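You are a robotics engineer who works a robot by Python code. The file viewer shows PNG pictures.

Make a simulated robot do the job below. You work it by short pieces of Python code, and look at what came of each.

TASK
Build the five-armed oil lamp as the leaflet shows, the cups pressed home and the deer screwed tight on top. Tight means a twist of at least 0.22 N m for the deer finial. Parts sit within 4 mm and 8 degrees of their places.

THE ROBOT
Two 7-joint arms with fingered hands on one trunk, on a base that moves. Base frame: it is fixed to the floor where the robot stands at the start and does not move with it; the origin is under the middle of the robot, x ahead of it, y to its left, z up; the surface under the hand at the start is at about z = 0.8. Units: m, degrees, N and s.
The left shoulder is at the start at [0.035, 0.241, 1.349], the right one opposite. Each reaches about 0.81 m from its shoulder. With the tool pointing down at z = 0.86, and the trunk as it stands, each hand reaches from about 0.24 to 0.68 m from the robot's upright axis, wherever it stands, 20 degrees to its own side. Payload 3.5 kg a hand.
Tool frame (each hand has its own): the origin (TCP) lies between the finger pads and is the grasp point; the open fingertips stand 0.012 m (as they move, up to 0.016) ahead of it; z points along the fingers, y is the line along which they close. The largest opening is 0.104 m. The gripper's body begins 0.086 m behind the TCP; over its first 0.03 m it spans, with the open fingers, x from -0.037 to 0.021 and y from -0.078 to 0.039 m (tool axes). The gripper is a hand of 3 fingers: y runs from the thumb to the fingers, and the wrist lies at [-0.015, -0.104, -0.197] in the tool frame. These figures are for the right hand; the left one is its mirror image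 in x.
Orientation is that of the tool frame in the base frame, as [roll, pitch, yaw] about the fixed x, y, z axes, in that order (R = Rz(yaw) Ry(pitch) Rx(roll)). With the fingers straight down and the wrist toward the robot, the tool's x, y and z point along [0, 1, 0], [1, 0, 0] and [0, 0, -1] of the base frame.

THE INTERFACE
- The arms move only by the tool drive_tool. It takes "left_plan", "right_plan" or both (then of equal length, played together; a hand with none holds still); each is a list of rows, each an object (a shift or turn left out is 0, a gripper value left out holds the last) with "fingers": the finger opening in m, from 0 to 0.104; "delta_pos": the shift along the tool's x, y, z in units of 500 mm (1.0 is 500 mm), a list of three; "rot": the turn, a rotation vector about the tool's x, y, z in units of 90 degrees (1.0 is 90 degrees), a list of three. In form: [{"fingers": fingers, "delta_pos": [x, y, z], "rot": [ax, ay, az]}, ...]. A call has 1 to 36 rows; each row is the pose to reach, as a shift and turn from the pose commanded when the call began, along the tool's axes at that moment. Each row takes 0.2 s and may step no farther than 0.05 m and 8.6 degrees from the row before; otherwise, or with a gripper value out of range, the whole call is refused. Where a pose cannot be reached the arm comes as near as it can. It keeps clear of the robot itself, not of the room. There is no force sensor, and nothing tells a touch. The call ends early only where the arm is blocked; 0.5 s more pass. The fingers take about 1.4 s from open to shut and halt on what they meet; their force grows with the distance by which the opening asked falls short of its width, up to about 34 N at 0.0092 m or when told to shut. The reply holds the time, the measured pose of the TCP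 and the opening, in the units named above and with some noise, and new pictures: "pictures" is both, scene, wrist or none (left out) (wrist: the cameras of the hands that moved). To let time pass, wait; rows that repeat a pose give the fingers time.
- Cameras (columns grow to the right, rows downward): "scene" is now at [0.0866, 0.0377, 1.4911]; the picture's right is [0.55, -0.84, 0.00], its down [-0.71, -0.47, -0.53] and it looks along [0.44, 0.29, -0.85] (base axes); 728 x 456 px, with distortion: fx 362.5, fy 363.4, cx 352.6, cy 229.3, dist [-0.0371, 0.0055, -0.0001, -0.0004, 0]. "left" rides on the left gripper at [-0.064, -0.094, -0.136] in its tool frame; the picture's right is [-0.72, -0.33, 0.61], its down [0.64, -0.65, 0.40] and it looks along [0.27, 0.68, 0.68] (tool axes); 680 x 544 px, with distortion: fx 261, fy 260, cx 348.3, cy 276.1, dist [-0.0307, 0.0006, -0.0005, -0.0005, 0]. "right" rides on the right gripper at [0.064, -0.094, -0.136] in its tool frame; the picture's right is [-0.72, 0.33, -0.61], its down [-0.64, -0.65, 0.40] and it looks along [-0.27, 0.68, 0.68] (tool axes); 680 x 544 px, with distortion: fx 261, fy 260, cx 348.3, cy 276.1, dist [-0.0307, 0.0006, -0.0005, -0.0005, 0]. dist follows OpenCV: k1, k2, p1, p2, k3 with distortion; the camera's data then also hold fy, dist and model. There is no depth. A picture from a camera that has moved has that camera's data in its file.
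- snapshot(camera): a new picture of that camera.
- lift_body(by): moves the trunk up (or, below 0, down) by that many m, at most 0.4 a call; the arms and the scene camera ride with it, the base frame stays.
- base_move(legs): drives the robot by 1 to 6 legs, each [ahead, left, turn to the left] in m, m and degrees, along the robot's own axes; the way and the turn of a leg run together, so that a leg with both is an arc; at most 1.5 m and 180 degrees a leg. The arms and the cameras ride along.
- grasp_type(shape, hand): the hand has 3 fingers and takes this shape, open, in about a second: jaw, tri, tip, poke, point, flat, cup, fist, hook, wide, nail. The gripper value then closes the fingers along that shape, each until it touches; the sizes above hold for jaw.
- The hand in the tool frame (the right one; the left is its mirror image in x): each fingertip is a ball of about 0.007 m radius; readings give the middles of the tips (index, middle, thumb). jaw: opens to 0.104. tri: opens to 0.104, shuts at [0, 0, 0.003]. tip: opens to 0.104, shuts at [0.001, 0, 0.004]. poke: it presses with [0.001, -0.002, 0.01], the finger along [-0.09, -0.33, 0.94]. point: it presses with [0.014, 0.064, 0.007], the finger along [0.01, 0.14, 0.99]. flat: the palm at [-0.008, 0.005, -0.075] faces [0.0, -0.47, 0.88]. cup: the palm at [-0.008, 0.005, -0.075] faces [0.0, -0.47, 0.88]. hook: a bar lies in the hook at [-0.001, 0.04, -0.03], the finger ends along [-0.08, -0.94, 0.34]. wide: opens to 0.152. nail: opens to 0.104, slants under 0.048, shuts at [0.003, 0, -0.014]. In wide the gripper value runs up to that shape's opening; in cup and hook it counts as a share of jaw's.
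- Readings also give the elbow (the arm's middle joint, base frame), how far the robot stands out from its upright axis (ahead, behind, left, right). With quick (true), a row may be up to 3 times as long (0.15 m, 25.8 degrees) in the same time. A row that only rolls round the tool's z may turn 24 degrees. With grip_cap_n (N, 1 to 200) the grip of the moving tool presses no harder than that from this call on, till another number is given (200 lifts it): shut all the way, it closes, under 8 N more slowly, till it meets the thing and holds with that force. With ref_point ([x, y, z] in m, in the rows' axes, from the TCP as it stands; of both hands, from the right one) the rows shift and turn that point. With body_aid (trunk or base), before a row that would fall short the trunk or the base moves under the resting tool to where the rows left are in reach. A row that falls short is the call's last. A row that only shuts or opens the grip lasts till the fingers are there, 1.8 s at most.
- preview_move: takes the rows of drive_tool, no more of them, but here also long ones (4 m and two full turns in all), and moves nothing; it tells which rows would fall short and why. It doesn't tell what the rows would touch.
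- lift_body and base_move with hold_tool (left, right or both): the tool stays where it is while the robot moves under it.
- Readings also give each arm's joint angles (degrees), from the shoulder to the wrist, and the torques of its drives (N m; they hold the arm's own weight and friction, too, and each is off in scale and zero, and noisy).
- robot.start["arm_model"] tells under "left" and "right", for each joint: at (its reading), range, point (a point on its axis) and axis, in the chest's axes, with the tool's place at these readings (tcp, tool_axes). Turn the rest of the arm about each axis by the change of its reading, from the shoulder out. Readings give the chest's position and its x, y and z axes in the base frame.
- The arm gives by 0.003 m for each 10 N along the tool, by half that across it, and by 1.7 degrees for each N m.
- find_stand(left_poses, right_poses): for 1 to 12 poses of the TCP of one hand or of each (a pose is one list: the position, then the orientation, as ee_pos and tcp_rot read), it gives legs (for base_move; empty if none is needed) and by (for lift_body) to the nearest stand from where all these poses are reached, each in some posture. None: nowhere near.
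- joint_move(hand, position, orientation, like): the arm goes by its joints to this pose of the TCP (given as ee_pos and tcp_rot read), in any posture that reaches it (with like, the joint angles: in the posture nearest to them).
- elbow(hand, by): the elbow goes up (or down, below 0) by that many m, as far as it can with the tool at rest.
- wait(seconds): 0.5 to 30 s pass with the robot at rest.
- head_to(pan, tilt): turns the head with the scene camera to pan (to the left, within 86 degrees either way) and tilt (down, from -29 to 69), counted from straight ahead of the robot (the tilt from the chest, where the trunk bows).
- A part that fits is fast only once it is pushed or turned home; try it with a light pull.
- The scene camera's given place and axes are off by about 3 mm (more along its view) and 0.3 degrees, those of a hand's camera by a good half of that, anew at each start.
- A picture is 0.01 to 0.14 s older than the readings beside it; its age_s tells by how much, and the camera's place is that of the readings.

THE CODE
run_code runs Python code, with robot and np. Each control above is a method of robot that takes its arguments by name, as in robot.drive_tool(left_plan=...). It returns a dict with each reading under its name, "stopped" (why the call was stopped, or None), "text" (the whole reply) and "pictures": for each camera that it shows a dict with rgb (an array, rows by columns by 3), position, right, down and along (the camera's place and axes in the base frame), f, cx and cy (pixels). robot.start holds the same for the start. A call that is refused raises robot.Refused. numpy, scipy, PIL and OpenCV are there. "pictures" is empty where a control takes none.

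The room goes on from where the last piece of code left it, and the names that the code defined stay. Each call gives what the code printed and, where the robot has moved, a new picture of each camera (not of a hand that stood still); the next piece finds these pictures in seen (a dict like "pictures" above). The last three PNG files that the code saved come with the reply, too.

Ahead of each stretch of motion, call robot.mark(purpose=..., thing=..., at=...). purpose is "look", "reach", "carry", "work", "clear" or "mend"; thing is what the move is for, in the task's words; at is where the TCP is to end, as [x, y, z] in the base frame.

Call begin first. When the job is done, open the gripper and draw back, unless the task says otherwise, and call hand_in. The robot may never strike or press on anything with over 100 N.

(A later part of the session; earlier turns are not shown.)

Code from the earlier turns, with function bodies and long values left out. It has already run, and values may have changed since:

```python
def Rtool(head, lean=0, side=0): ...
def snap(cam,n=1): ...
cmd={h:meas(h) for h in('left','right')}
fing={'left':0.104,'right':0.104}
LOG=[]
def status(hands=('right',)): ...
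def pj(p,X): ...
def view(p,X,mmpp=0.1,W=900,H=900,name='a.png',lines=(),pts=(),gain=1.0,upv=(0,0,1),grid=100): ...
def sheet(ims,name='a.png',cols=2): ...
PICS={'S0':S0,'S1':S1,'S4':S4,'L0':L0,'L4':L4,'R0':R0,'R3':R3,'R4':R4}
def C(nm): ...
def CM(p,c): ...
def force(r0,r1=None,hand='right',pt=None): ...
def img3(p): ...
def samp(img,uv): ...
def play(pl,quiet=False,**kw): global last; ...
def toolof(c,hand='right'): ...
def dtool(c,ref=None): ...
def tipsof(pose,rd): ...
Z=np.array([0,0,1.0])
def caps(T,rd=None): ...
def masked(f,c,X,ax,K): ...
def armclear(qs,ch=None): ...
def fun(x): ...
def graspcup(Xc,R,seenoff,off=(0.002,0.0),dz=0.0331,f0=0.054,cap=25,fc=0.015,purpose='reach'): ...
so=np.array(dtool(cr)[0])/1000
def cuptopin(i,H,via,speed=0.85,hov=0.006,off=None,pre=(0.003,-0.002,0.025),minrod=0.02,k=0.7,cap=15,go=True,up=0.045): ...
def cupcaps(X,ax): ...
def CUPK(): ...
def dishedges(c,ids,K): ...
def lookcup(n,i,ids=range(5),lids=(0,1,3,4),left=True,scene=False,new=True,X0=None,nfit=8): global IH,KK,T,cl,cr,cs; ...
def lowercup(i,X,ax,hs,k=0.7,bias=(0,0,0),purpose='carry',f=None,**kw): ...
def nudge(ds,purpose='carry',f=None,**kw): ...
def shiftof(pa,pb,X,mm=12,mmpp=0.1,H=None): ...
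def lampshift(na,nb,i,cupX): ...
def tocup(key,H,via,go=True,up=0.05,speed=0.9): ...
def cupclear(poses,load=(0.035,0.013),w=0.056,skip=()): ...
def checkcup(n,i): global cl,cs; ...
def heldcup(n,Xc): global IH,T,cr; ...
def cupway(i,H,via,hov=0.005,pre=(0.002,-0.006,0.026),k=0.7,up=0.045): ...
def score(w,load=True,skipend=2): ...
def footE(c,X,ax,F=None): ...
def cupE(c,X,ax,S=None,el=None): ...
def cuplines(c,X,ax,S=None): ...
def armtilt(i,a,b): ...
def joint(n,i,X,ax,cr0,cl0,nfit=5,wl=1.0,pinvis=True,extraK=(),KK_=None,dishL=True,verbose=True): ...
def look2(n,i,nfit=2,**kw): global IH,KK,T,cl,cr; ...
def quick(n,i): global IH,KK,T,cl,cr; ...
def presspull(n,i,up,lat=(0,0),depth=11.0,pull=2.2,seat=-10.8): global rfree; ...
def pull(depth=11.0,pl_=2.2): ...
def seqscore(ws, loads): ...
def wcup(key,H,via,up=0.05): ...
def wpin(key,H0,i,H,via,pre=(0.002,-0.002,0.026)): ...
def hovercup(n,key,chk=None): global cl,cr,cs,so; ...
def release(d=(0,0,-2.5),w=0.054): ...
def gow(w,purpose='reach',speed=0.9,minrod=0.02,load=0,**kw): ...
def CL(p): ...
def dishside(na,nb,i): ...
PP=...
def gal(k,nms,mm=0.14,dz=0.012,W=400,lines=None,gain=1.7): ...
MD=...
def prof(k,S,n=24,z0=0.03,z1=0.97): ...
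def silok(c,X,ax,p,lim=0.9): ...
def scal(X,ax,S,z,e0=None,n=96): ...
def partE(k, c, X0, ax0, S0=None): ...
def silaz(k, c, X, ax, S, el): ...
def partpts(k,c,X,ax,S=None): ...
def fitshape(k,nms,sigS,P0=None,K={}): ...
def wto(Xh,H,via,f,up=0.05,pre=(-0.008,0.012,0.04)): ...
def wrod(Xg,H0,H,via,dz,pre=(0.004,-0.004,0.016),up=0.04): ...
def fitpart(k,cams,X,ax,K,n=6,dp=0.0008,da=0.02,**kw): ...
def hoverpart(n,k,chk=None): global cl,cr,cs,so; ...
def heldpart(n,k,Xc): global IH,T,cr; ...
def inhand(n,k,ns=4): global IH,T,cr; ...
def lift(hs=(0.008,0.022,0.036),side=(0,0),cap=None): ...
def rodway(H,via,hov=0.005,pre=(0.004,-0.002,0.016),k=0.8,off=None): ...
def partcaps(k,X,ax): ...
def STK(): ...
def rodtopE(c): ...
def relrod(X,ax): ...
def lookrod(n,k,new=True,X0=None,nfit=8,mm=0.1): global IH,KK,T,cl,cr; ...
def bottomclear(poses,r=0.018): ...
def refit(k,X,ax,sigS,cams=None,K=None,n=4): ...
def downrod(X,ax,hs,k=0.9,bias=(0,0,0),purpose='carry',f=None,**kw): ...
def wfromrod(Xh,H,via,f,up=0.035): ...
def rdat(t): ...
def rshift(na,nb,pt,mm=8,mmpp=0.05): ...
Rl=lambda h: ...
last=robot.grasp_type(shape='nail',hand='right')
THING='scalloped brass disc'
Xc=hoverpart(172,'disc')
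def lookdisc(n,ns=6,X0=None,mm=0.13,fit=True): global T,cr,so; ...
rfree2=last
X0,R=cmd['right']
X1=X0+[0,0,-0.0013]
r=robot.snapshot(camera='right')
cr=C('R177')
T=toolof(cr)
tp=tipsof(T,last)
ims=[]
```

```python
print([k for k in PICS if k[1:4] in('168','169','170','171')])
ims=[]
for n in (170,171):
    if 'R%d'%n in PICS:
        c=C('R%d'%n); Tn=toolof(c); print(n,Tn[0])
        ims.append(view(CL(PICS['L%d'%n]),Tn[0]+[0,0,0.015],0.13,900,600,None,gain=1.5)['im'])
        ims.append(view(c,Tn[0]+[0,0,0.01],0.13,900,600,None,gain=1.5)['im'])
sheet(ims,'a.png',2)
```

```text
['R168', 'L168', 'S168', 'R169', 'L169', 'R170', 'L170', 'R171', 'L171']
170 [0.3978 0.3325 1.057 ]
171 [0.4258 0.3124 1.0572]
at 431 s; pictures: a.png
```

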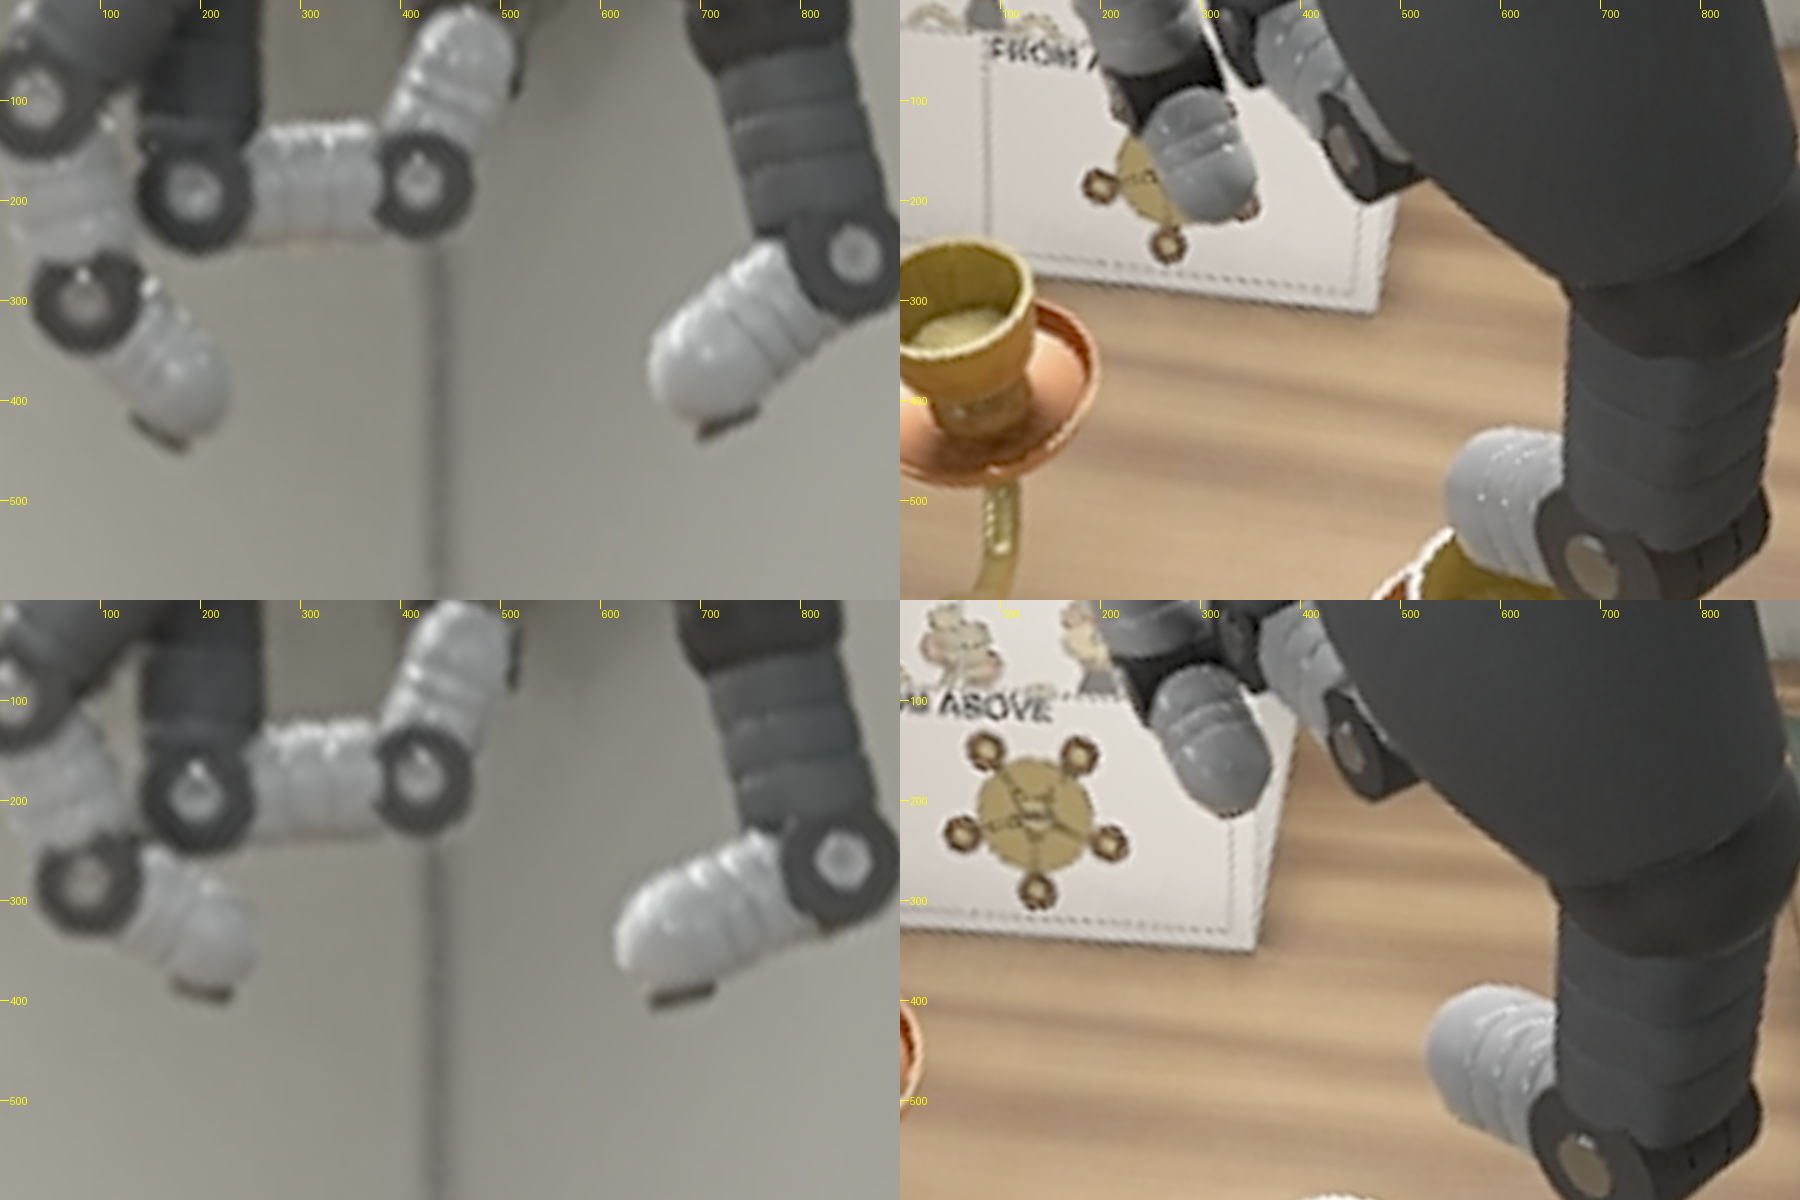

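```python
for cm,r in LOG:
    if 'right_ee_pos' in r and r['right_ee_pos'][2]<0.86 and r['time']>120:
        print(r['time'],np.round(r['right_ee_pos'],4),'cmdz %.4f'%cm['right'][0][2],r['right_width'],r['right_fingertips'])
print(MD)
```

```text
129.6 [ 0.879  -0.0086  0.8489] cmdz 0.8493 0.0099 [[0.006, 0.01, 0.0031], [-0.0106, 0.0118, 0.0036], [0.0001, -0.0105, 0.0016]]
154.4 [ 0.7038 -0.0683  0.8486] cmdz 0.8488 0.008 [[0.0054, 0.0068, 0.0033], [-0.0114, 0.0116, 0.0039], [-0.0002, -0.0122, 0.0018]]
176.3 [ 0.7616 -0.0468  0.8494] cmdz 0.8496 0.0085 [[0.0064, 0.0095, 0.0036], [-0.0107, 0.0122, 0.0036], [-0.0015, -0.0121, 0.0032]]
201.2 [0.532  0.0534 0.8529] cmdz 0.8549 0.0721 [[0.0062, 0.0433, 0.0041], [-0.0113, 0.0431, 0.0046], [0.0006, -0.0439, 0.0034]]
203.3 [0.5312 0.0539 0.8226] cmdz 0.8243 0.0482 [[0.0064, 0.0301, 0.0032], [-0.0108, 0.0311, 0.0041], [-0.0001, -0.0321, 0.0031]]
215.2 [0.6431 0.0605 0.8529] cmdz 0.8556 0.0729 [[0.008, 0.0434, 0.0043], [-0.0105, 0.0428, 0.0042], [0.0002, -0.0425, 0.0024]]
217.4 [0.6433 0.0614 0.822 ] cmdz 0.8232 0.0445 [[0.006, 0.0277, 0.0044], [-0.0113, 0.0284, 0.0039], [0.0002, -0.0319, 0.0025]]
228.8 [ 0.4448 -0.0386  0.851 ] cmdz 0.8538 0.0715 [[0.0062, 0.0417, 0.0039], [-0.0108, 0.0413, 0.0049], [0.0005, -0.0426, 0.0028]]
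231.0 [ 0.4473 -0.037   0.8235] cmdz 0.8241 0.046 [[0.0059, 0.0303, 0.0038], [-0.0117, 0.0306, 0.0036], [-0.0006, -0.0307, 0.0036]]
245.6 [ 0.5876 -0.1028  0.8513] cmdz 0.8528 0.0601 [[0.0058, 0.0376, 0.004], [-0.0117, 0.0365, 0.004], [0.0011, -0.0373, 0.0028]]
248.1 [ 0.5858 -0.102   0.8205] cmdz 0.8218 0.0447 [[0.0062, 0.0273, 0.0046], [-0.0112, 0.0303, 0.0054], [0.0016, -0.0322, 0.0022]]
266.3 [ 0.4573 -0.127   0.8532] cmdz 0.8548 0.0638 [[0.0064, 0.0384, 0.0039], [-0.0122, 0.0397, 0.0046], [0.0002, -0.0398, 0.0028]]
268.5 [ 0.4598 -0.1249  0.8231] cmdz 0.8246 0.0485 [[0.0056, 0.0308, 0.0038], [-0.0105, 0.0308, 0.0033], [0.0002, -0.0327, 0.0027]]
276.0 [ 0.482  -0.0785  0.8529] cmdz 0.8548 0.0693 [[0.0055, 0.0433, 0.0042], [-0.0111, 0.0427, 0.0042], [-0.0015, -0.0427, 0.0031]]
278.1 [ 0.4803 -0.0771  0.82  ] cmdz 0.8228 0.0465 [[0.0053, 0.0301, 0.0037], [-0.0107, 0.0307, 0.0041], [-0.0001, -0.0316, 0.0027]]
279.2 [ 0.4826 -0.0762  0.8514] cmdz 0.8528 0.0456 [[0.0062, 0.029, 0.0038], [-0.0113, 0.0296, 0.0044], [-0.0001, -0.0316, 0.0027]]
292.4 [0.6716 0.1984 0.8428] cmdz 0.8448 0.0235 [[0.0059, 0.0165, 0.0039], [-0.0105, 0.0193, 0.004], [-0.0001, -0.021, 0.0028]]
311.6 [0.6005 0.1252 0.842 ] cmdz 0.8453 0.026 [[0.0056, 0.0172, 0.0028], [-0.0108, 0.0203, 0.0035], [-0.0003, -0.02, 0.0023]]
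328.2 [0.5074 0.1265 0.8418] cmdz 0.8443 0.0255 [[0.0077, 0.0167, 0.0022], [-0.011, 0.0197, 0.004], [0.0002, -0.0185, 0.0015]]
346.2 [0.4285 0.1039 0.8426] cmdz 0.8445 0.0257 [[0.0074, 0.0183, 0.0032], [-0.0123, 0.0201, 0.0042], [-0.0003, -0.0184, 0.0023]]
362.3 [0.8287 0.1171 0.842 ] cmdz 0.8437 0.0268 [[0.0059, 0.0174, 0.0029], [-0.0108, 0.0213, 0.0037], [0.0016, -0.0192, 0.0022]]
380.4 [ 0.5749 -0.0282  0.8435] cmdz 0.8437 0.0164 [[0.0054, 0.0118, 0.0032], [-0.0109, 0.0164, 0.0039], [0.0009, -0.0158, 0.003]]
394.1 [0.4497 0.0349 0.8598] cmdz 0.8618 0.0535 [[0.0062, 0.0343, 0.004], [-0.0099, 0.0344, 0.0046], [-0.0004, -0.0348, 0.0032]]
396.4 [0.4501 0.0386 0.8218] cmdz 0.8234 0.0284 [[0.0059, 0.0197, 0.004], [-0.0111, 0.0211, 0.0041], [-0.0003, -0.0226, 0.0025]]
397.5 [0.4486 0.0381 0.8582] cmdz 0.8594 0.0176 [[0.006, 0.0149, 0.0042], [-0.0106, 0.0151, 0.004], [0.0007, -0.015, 0.0015]]
399.0 [0.4475 0.0359 0.8211] cmdz 0.8196 0.0474 [[0.0057, 0.0324, 0.0039], [-0.0106, 0.0326, 0.0044], [0.0001, -0.033, 0.0033]]
400.3 [0.4466 0.0351 0.8205] cmdz 0.8208 0.0269 [[0.006, 0.02, 0.0037], [-0.011, 0.0209, 0.0039], [0.0003, -0.0228, 0.003]]
401.3 [0.4477 0.0362 0.8331] cmdz 0.8338 0.0269 [[0.006, 0.02, 0.0037], [-0.011, 0.0224, 0.0039], [0.0003, -0.0228, 0.003]]
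425.3 [0.7166 0.1182 0.8336] cmdz 0.8357 0.0538 [[0.0006, 0.0332, -0.0101], [-0.0098, -0.0045, -0.0471], [0.0001, -0.0354, -0.0116]]
426.4 [0.719  0.119  0.8144] cmdz 0.8145 0.0538 [[0.0006, 0.0332, -0.0101], [-0.0098, -0.0045, -0.0471], [0.0001, -0.0354, -0.0116]]
427.3 [0.7196 0.1195 0.8072] cmdz 0.8093 0.0538 [[0.0006, 0.0332, -0.0101], [-0.0098, -0.0045, -0.0471], [0.0001, -0.0354, -0.0116]]
427.9 [0.7199 0.1205 0.806 ] cmdz 0.8075 0.0538 [[0.0006, 0.0332, -0.0101], [-0.0098, -0.0045, -0.0471], [0.0001, -0.0354, -0.0116]]
428.7 [0.7201 0.121  0.8061] cmdz 0.8062 0.0522 [[-0.0001, 0.0325, -0.0107], [-0.0087, -0.0042, -0.0497], [0.0007, -0.0322, -0.0111]]
429.9 [0.7184 0.1184 0.8208] cmdz 0.8222 0.0418 [[0.001, 0.0268, -0.014], [-0.0093, -0.0029, -0.0567], [-0.0004, -0.0282, -0.014]]
{'cone': array([36.  ,  4.19, 13.85, 16.6 , 17.52, 16.05, 13.7 , 12.2 , 11.18, 10.93]), 'bead': array([18.0998,  4.3829, 10.7751, 17.5747]), 'spool': array([21.9782,  4.3392, 17.9313, 17.5961,  2.5   , 11.5   ]), 'disc': array([ 3.4128,  4.305 , 28.9502, 27.2894,  0.297 ])}
at 431 s; pictures: none, as the robot has not moved
```

```python
ims=[]
for n in (169,168):
    c=C('R%d'%n); Tn=toolof(c); print(n,Tn[0])
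    ims.append(view(CL(PICS['L%d'%n]),Tn[0]+[0,0,0.012],0.14,950,600,None,gain=1.5)['im'])
sheet(ims,'a.png',2)
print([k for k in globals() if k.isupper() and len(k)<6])
for k in ('DS','DISH','SD','DP'):
    if k in globals(): print(k,globals()[k])
```

```text
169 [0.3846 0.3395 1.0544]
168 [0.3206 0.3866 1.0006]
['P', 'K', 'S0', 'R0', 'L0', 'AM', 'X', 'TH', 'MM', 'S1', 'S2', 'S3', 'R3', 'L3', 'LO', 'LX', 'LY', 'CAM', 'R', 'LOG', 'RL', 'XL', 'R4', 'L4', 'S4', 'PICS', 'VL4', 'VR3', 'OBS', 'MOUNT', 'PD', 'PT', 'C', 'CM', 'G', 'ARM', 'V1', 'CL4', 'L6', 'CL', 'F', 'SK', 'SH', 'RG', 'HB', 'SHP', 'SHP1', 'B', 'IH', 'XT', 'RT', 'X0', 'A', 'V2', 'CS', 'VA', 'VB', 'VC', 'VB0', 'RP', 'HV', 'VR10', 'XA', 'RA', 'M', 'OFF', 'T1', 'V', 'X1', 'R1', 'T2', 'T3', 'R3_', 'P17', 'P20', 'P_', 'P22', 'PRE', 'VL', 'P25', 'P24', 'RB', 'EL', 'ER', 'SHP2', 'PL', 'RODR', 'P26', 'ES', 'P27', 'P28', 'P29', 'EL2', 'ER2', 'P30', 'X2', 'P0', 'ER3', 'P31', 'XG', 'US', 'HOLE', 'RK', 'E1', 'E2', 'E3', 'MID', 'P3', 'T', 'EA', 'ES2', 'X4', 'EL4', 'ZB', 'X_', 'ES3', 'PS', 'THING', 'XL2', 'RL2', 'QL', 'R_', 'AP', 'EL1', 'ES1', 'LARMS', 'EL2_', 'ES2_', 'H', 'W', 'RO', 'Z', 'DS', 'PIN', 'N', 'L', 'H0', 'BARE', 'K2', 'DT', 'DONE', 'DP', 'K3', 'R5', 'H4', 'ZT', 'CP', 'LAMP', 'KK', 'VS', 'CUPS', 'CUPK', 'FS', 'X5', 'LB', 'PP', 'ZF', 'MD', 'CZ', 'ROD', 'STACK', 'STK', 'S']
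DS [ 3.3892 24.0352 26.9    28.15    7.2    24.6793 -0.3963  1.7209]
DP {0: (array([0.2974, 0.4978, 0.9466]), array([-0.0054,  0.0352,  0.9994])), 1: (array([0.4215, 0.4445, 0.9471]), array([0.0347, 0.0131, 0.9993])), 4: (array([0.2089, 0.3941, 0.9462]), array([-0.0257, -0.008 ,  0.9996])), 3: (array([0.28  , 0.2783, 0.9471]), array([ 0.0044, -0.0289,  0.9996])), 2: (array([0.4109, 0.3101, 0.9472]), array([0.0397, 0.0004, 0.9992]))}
at 431 s; pictures: a.png
```

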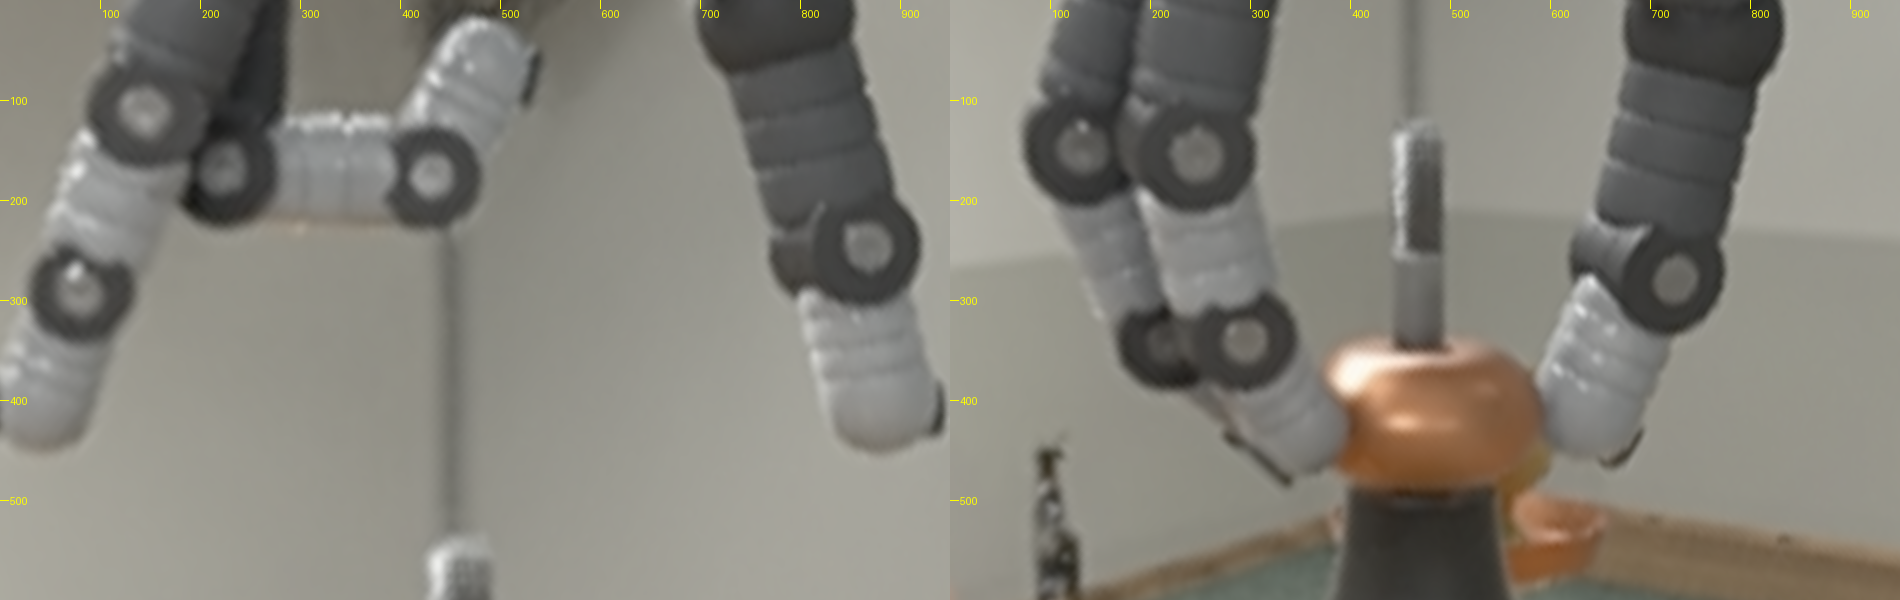

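```python
X0,R=cmd['right']; X1=np.r_[X0[:2],0.841]
robot.mark(purpose='mend',thing=THING,at=X1.tolist())
play({'right':[(X0+(X1-X0)*0.35,R,0.012),(X0+(X1-X0)*0.8,R,0.03),(X1,R,0.05)]},quiet=True,grip_cap_n=14)
last=robot.grasp_type(shape='tip',hand='right'); fing['right']=0.104; print(last['right_fingertips'],last['right_width']); status()
def tipcaps(T,rd=None):
    rd=rd or last; t=[np.array(a) for a in rd['right_fingertips']]; W=lambda p:T[0]+T[1]@np.array(p); K=[]
    a=t[0]; K+=[(W(a),W(a+[0,0.002,-0.018]),0.0085),(W(a+[0,0.002,-0.018]),W([0.002,a[1]*0.5+0.02,-0.04]),0.0095),(W([0.002,a[1]*0.5+0.02,-0.04]),W([0.004,0.033,-0.076]),0.011)]
    K+=[(W([-0.009,0.032,-0.031]),W([-0.009,0.003,-0.031]),0.0085)]
    a=t[2]; b=a+[0,-0.004,-0.02]; c=a+[0,-0.003,-0.048]; d=np.array([0.001,a[1]*0.35-0.022,-0.082]); K+=[(W(a),W(b),0.0095),(W(b),W(c),0.0105),(W(c),W((c+d)/2),0.0145),(W((c+d)/2),W(d),0.018)]
    K+=[(W([-0.008,0.025,-0.085]),W([-0.01,-0.05,-0.135]),0.024),(W([-0.01,-0.05,-0.135]),W([-0.015,-0.104,-0.197]),0.04)]
    return K
capsjaw=caps; caps=tipcaps
def fitdisc(c,X,ax,K,rot=True,flat=False):
    # also finds the turn of the scallops
    best=None
    if rot:
        im=np.sqrt(np.clip(img3(c),0,None))*16
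        for a in np.radians(np.arange(2,32,0.5)):
            S=MD['disc'].copy(); S[4]=a; P_,T_=masked(lambda c,X,ax:scal(X,ax,S,S[0],n=192),c,X,ax,K)(c,X,ax)
            uv=pj(c,P_); t=pj(c,P_+1e-4*T_)-uv; t/=np.linalg.norm(t,axis=1)[:,None]; n=np.c_[-t[:,1],t[:,0]]
            s=np.linalg.norm(samp(im,uv[:,None,:]+0.6*n[:,None,:])-samp(im,uv[:,None,:]-0.6*n[:,None,:]),axis=2).mean()
            if best is None or s>best[0]: best=(s,a)
        MD['disc'][4]=best[1]; print('notch at',np.degrees(best[1]).round(1))
    return fitpart('disc',[c],X,ax,K,n=6,dp=0.0007,da=0 if flat else 0.02,sp=0.002,sa=0.003 if flat else 0.05)
Xc=hoverpart(179,'disc'); KK=caps(toolof(cr))
for _ in range(2): Xc,axc=fitdisc(cr,Xc,Z,KK,flat=True); print(Xc)
sheet([view(cr,Xc,0.12,800,700,None,gain=1.6,pts=l)['im'] for l in (partpts('disc',cr,Xc,axc),())],'b.png',2)
```

```text
[[0.0004, 0.0593, 0.0022], [-0.0086, -0.0038, -0.0474], [0.0008, -0.0589, 0.002]] 0.0992
right pos [0.7183 0.1191 0.8395] meas-cmd mm [-1.3 -1.3 -1.5] rot [ 0.07  0.12 -0.1 ] w 0.0992 q [10.0, 38.7, 0.0, 54.4, 25.4, -35.6, 25.1] tq [6.38, 10.38, 4.27, 3.14, 0.0, 0.75, -0.09] elbow [0.3977, -0.0465, 1.1476]
t 433.4 chest [0.0004, 0.1353, 1.3792] stopped None
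scores [24.4, 24.4, 24.4, 24.4, 24.3, 24.3] sd [0.24 0.09 0.39] [0.2 0.2]
[0.7241 0.1161 0.8081] [ 5.937  -3.9943 -1.6351] (array([-0.4, -1. , -1.3]), array([-0.04,  0.11, -0.12]))
notch at 26.0
scores [27.0, 26.9, 26.8, 26.7, 26.7, 26.7] sd [0.24 0.1  0.39] [0.2 0.2]
[0.7234 0.1162 0.8088]
notch at 22.5
scores [32.8, 32.8, 32.8, 32.8, 32.8, 23.8] sd [0.22 0.08 0.35] [0.2 0.2]
[0.7225 0.1166 0.8102]
at 433 s; pictures: scene, right, a.png, b.png
```

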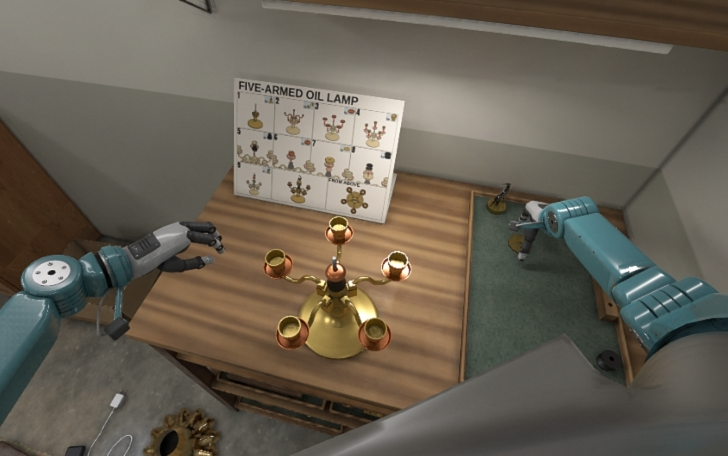

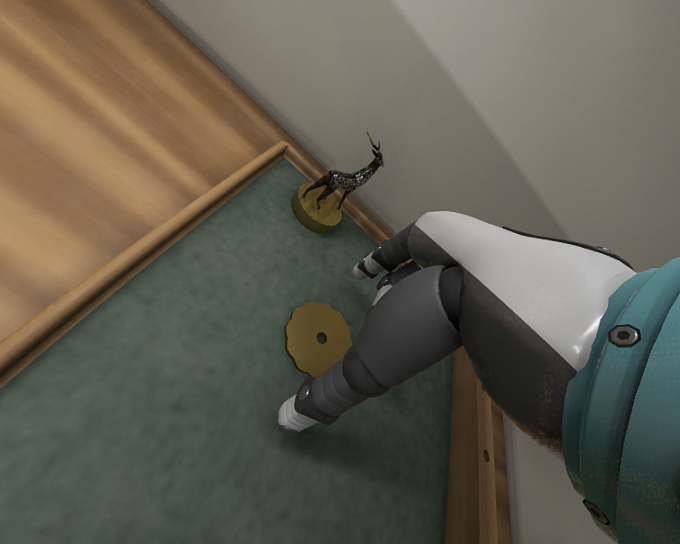

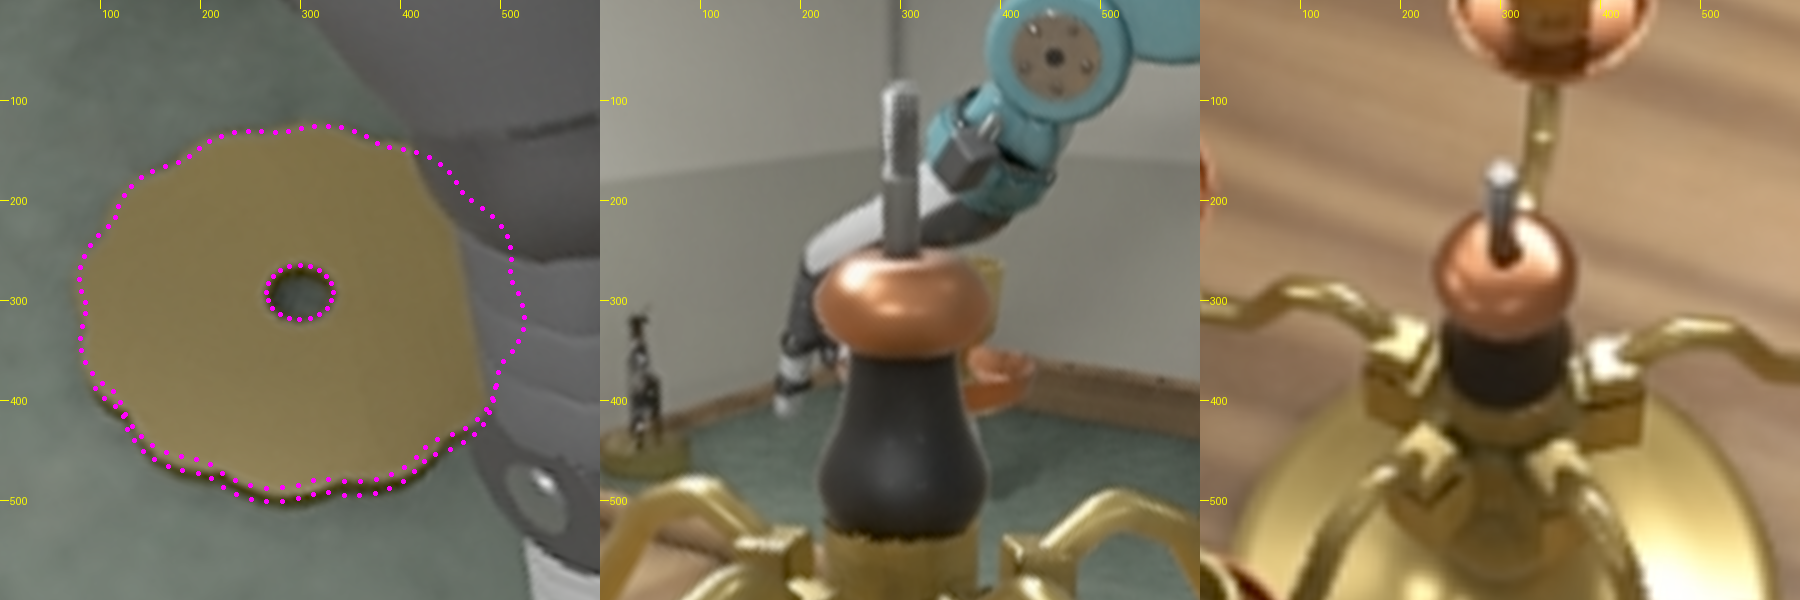

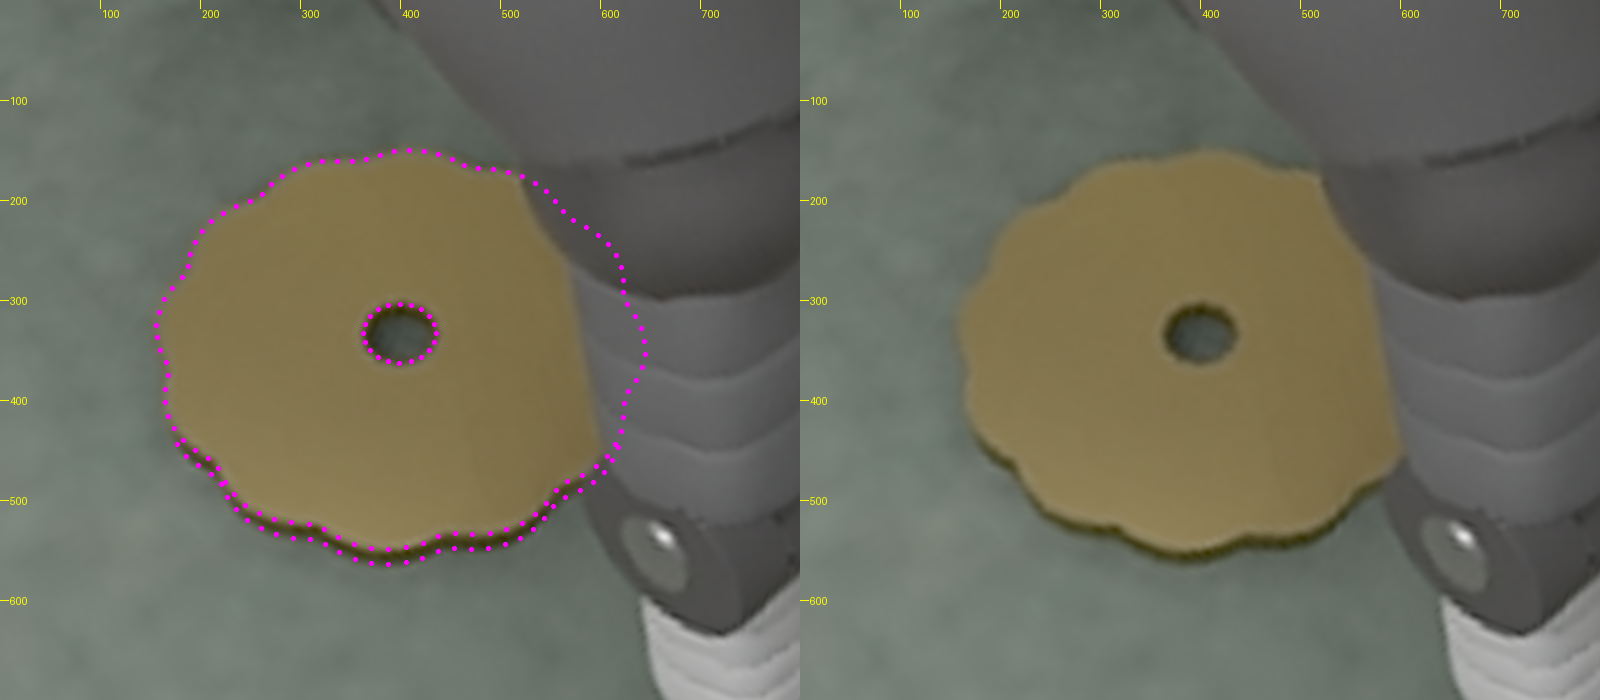

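```python
Xc,axc=fitdisc(cr,Xc,Z,KK,flat=True); print(Xc); PP['disc']=Xc.copy()
Hd=float(np.degrees(MD['disc'][4])); R=Rtool(Hd); Xg=np.r_[Xc[:2],0.8215]-R@np.array([0.0006,0,0])-so
X0,R0=cmd['right']; robot.mark(purpose='mend',thing=THING,at=Xg.tolist())
play({'right':[(X0+(Xg-X0)*[0.4,0.4,0.08],Rtool(17+(Hd-17)*0.4),0.085),(X0+(Xg-X0)*[0.85,0.85,0.3],Rtool(17+(Hd-17)*0.85),0.068),(X0+(Xg-X0)*[1,1,0.6],R,0.06),(X0+(Xg-X0)*[1,1,0.88],R,0.06),(Xg,R,0.06)]})
print(last['right_fingertips']); rfree=last
def lookdisc(n,ns=6,X0=None,mm=0.13,fit=True,flat=False):
    global cr,T,so,KK
    PICS['R%d'%n]=snap('right',ns); PICS['S%d'%n]=snap('scene',4); PICS['L%d'%n]=snap('left',4)
    cr=C('R%d'%n); T=toolof(cr); so=np.array(dtool(cr)[0])/1000; print('seen-cmd',dtool(cr),'tool z',T[0][2].round(4))
    X0=Xc if X0 is None else X0; tp=tipsof(T,last); KK=caps(T)
    X,ax=(fitpart('disc',[cr],X0,Z,KK,n=6,dp=0.0008,da=0 if flat else 0.02,sp=0.002,sa=0.003 if flat else 0.05) if fit else (X0,Z))
    print('disc',X,(X-X0)*1000,np.degrees(ax[:2]).round(1),'in hand',(T[1].T@(X-T[0])*1000).round(1))
    ims=[view(cr,X+[0,0,0.004],mm,800,700,None,gain=1.6,pts=l)['im'] for l in (partpts('disc',cr,X,ax)+[tp[0],tp[2]],())]
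    ims+=[view(CL(PICS['L%d'%n]),X+[0,0,0.01],0.2,800,700,None,gain=1.5)['im'],view(CM(PICS['S%d'%n],'S'),X+[0,0,0.01],0.2,800,700,None,gain=1.5)['im']]
    sheet(ims,'a.png',2); return X,ax
X,ax=lookdisc(180,flat=True)
```

```text
notch at 22.0
scores [32.5, 32.5, 32.5, 32.5, 32.5, 32.5] sd [0.22 0.08 0.35] [0.2 0.2]
[0.7224 0.1166 0.8103]
right pos [0.7218 0.1159 0.821 ] meas-cmd mm [-1.2 -1.2 -1.8] rot [-0.07  0.19 -0.3 ] w 0.0609 q [13.5, 39.3, -4.3, 45.4, 36.4, -28.6, 12.1] tq [6.37, 10.85, 4.18, 3.06, 0.01, 0.72, -0.04] elbow [0.4055, -0.0339, 1.1544]
t 435.0 chest [0.0005, 0.1354, 1.3792] stopped None
[[-0.0003, 0.0366, 0.0033], [-0.0086, -0.0038, -0.0474], [0.0013, -0.0382, 0.0024]]
seen-cmd (array([-0.1, -1.4, -1.2]), array([-0.03,  0.02, -0.18])) tool z 0.8216
scores [41.0, 40.9, 40.9, 40.9, 40.9, 25.5] sd [0.27 0.06 0.36] [0.2 0.2]
disc [0.7234 0.1158 0.8107] [ 1.0047 -0.8173  0.4052] [-0. -0.] in hand [-0.   0.5 10.9]
at 435 s; pictures: scene, right, a.png
```

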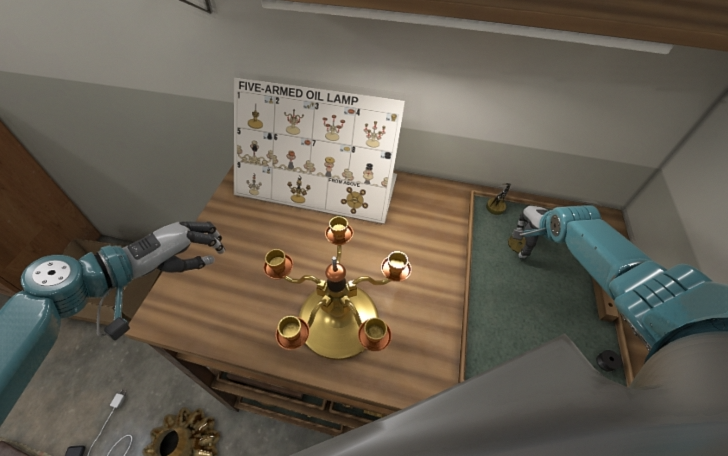

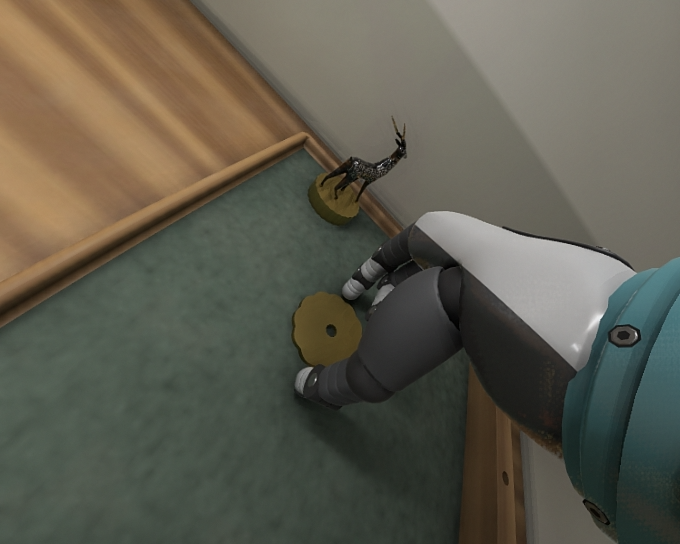

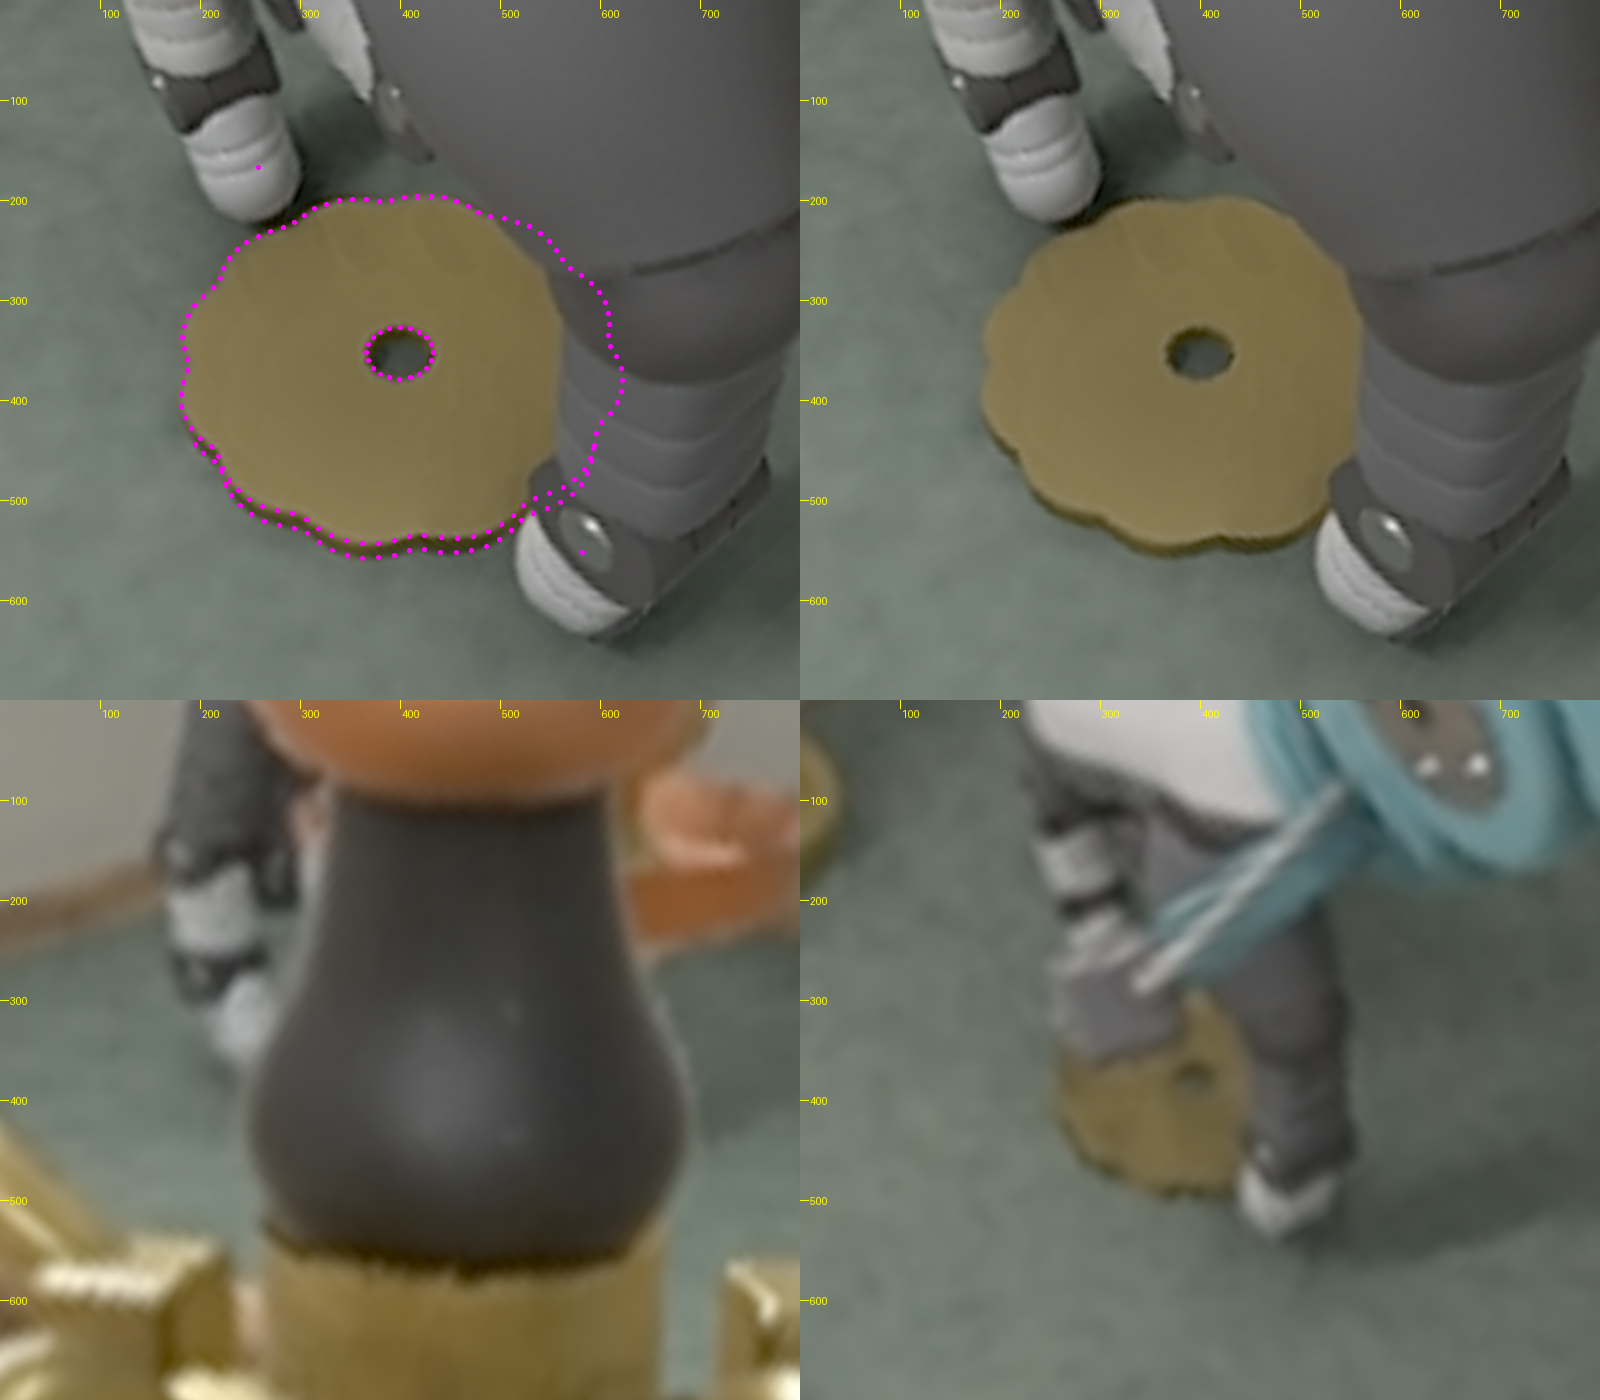

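```python
sh=cmd['right'][1]@np.array([-0.3,0.9,0])
nudge([sh*0.7+[0,0,-1.5],sh+[0,0,-4],sh+[0,0,-6]],'mend',f=0.056)
X,ax=lookdisc(181,flat=True)
```

```text
right pos [0.7239 0.1177 0.819 ] meas-cmd mm [-0.1  0.6  2.2] rot [ 0.13 -0.06 -0.2 ] w 0.056 q [15.1, 38.9, -4.9, 42.7, 37.7, -27.3, 10.2] tq [5.22, 8.71, 2.44, 1.1, 0.09, 0.27, -0.18] elbow [0.4053, -0.029, 1.1604]
t 436.1 chest [-0.0007, 0.1352, 1.38] stopped None
force [-2.2163 -1.3528  9.1934] vs free [-2.2163 -1.3528  9.1934] [[0.0003, 0.0344, 0.0038], [-0.0086, -0.0038, -0.0474], [0.0001, -0.0373, 0.0029]]
seen-cmd (array([0.2, 0.5, 3. ]), array([ 0.15, -0.15, -0.05])) tool z 0.8198
scores [39.9, 39.9, 39.8, 39.8, 39.8, 25.1] sd [0.27 0.06 0.37] [0.2 0.2]
disc [0.721  0.1161 0.8105] [-1.4285 -0.5474  0.1949] [-0. -0.] in hand [-0.2 -3.6  9.3]
at 436 s; pictures: scene, right, a.png
```

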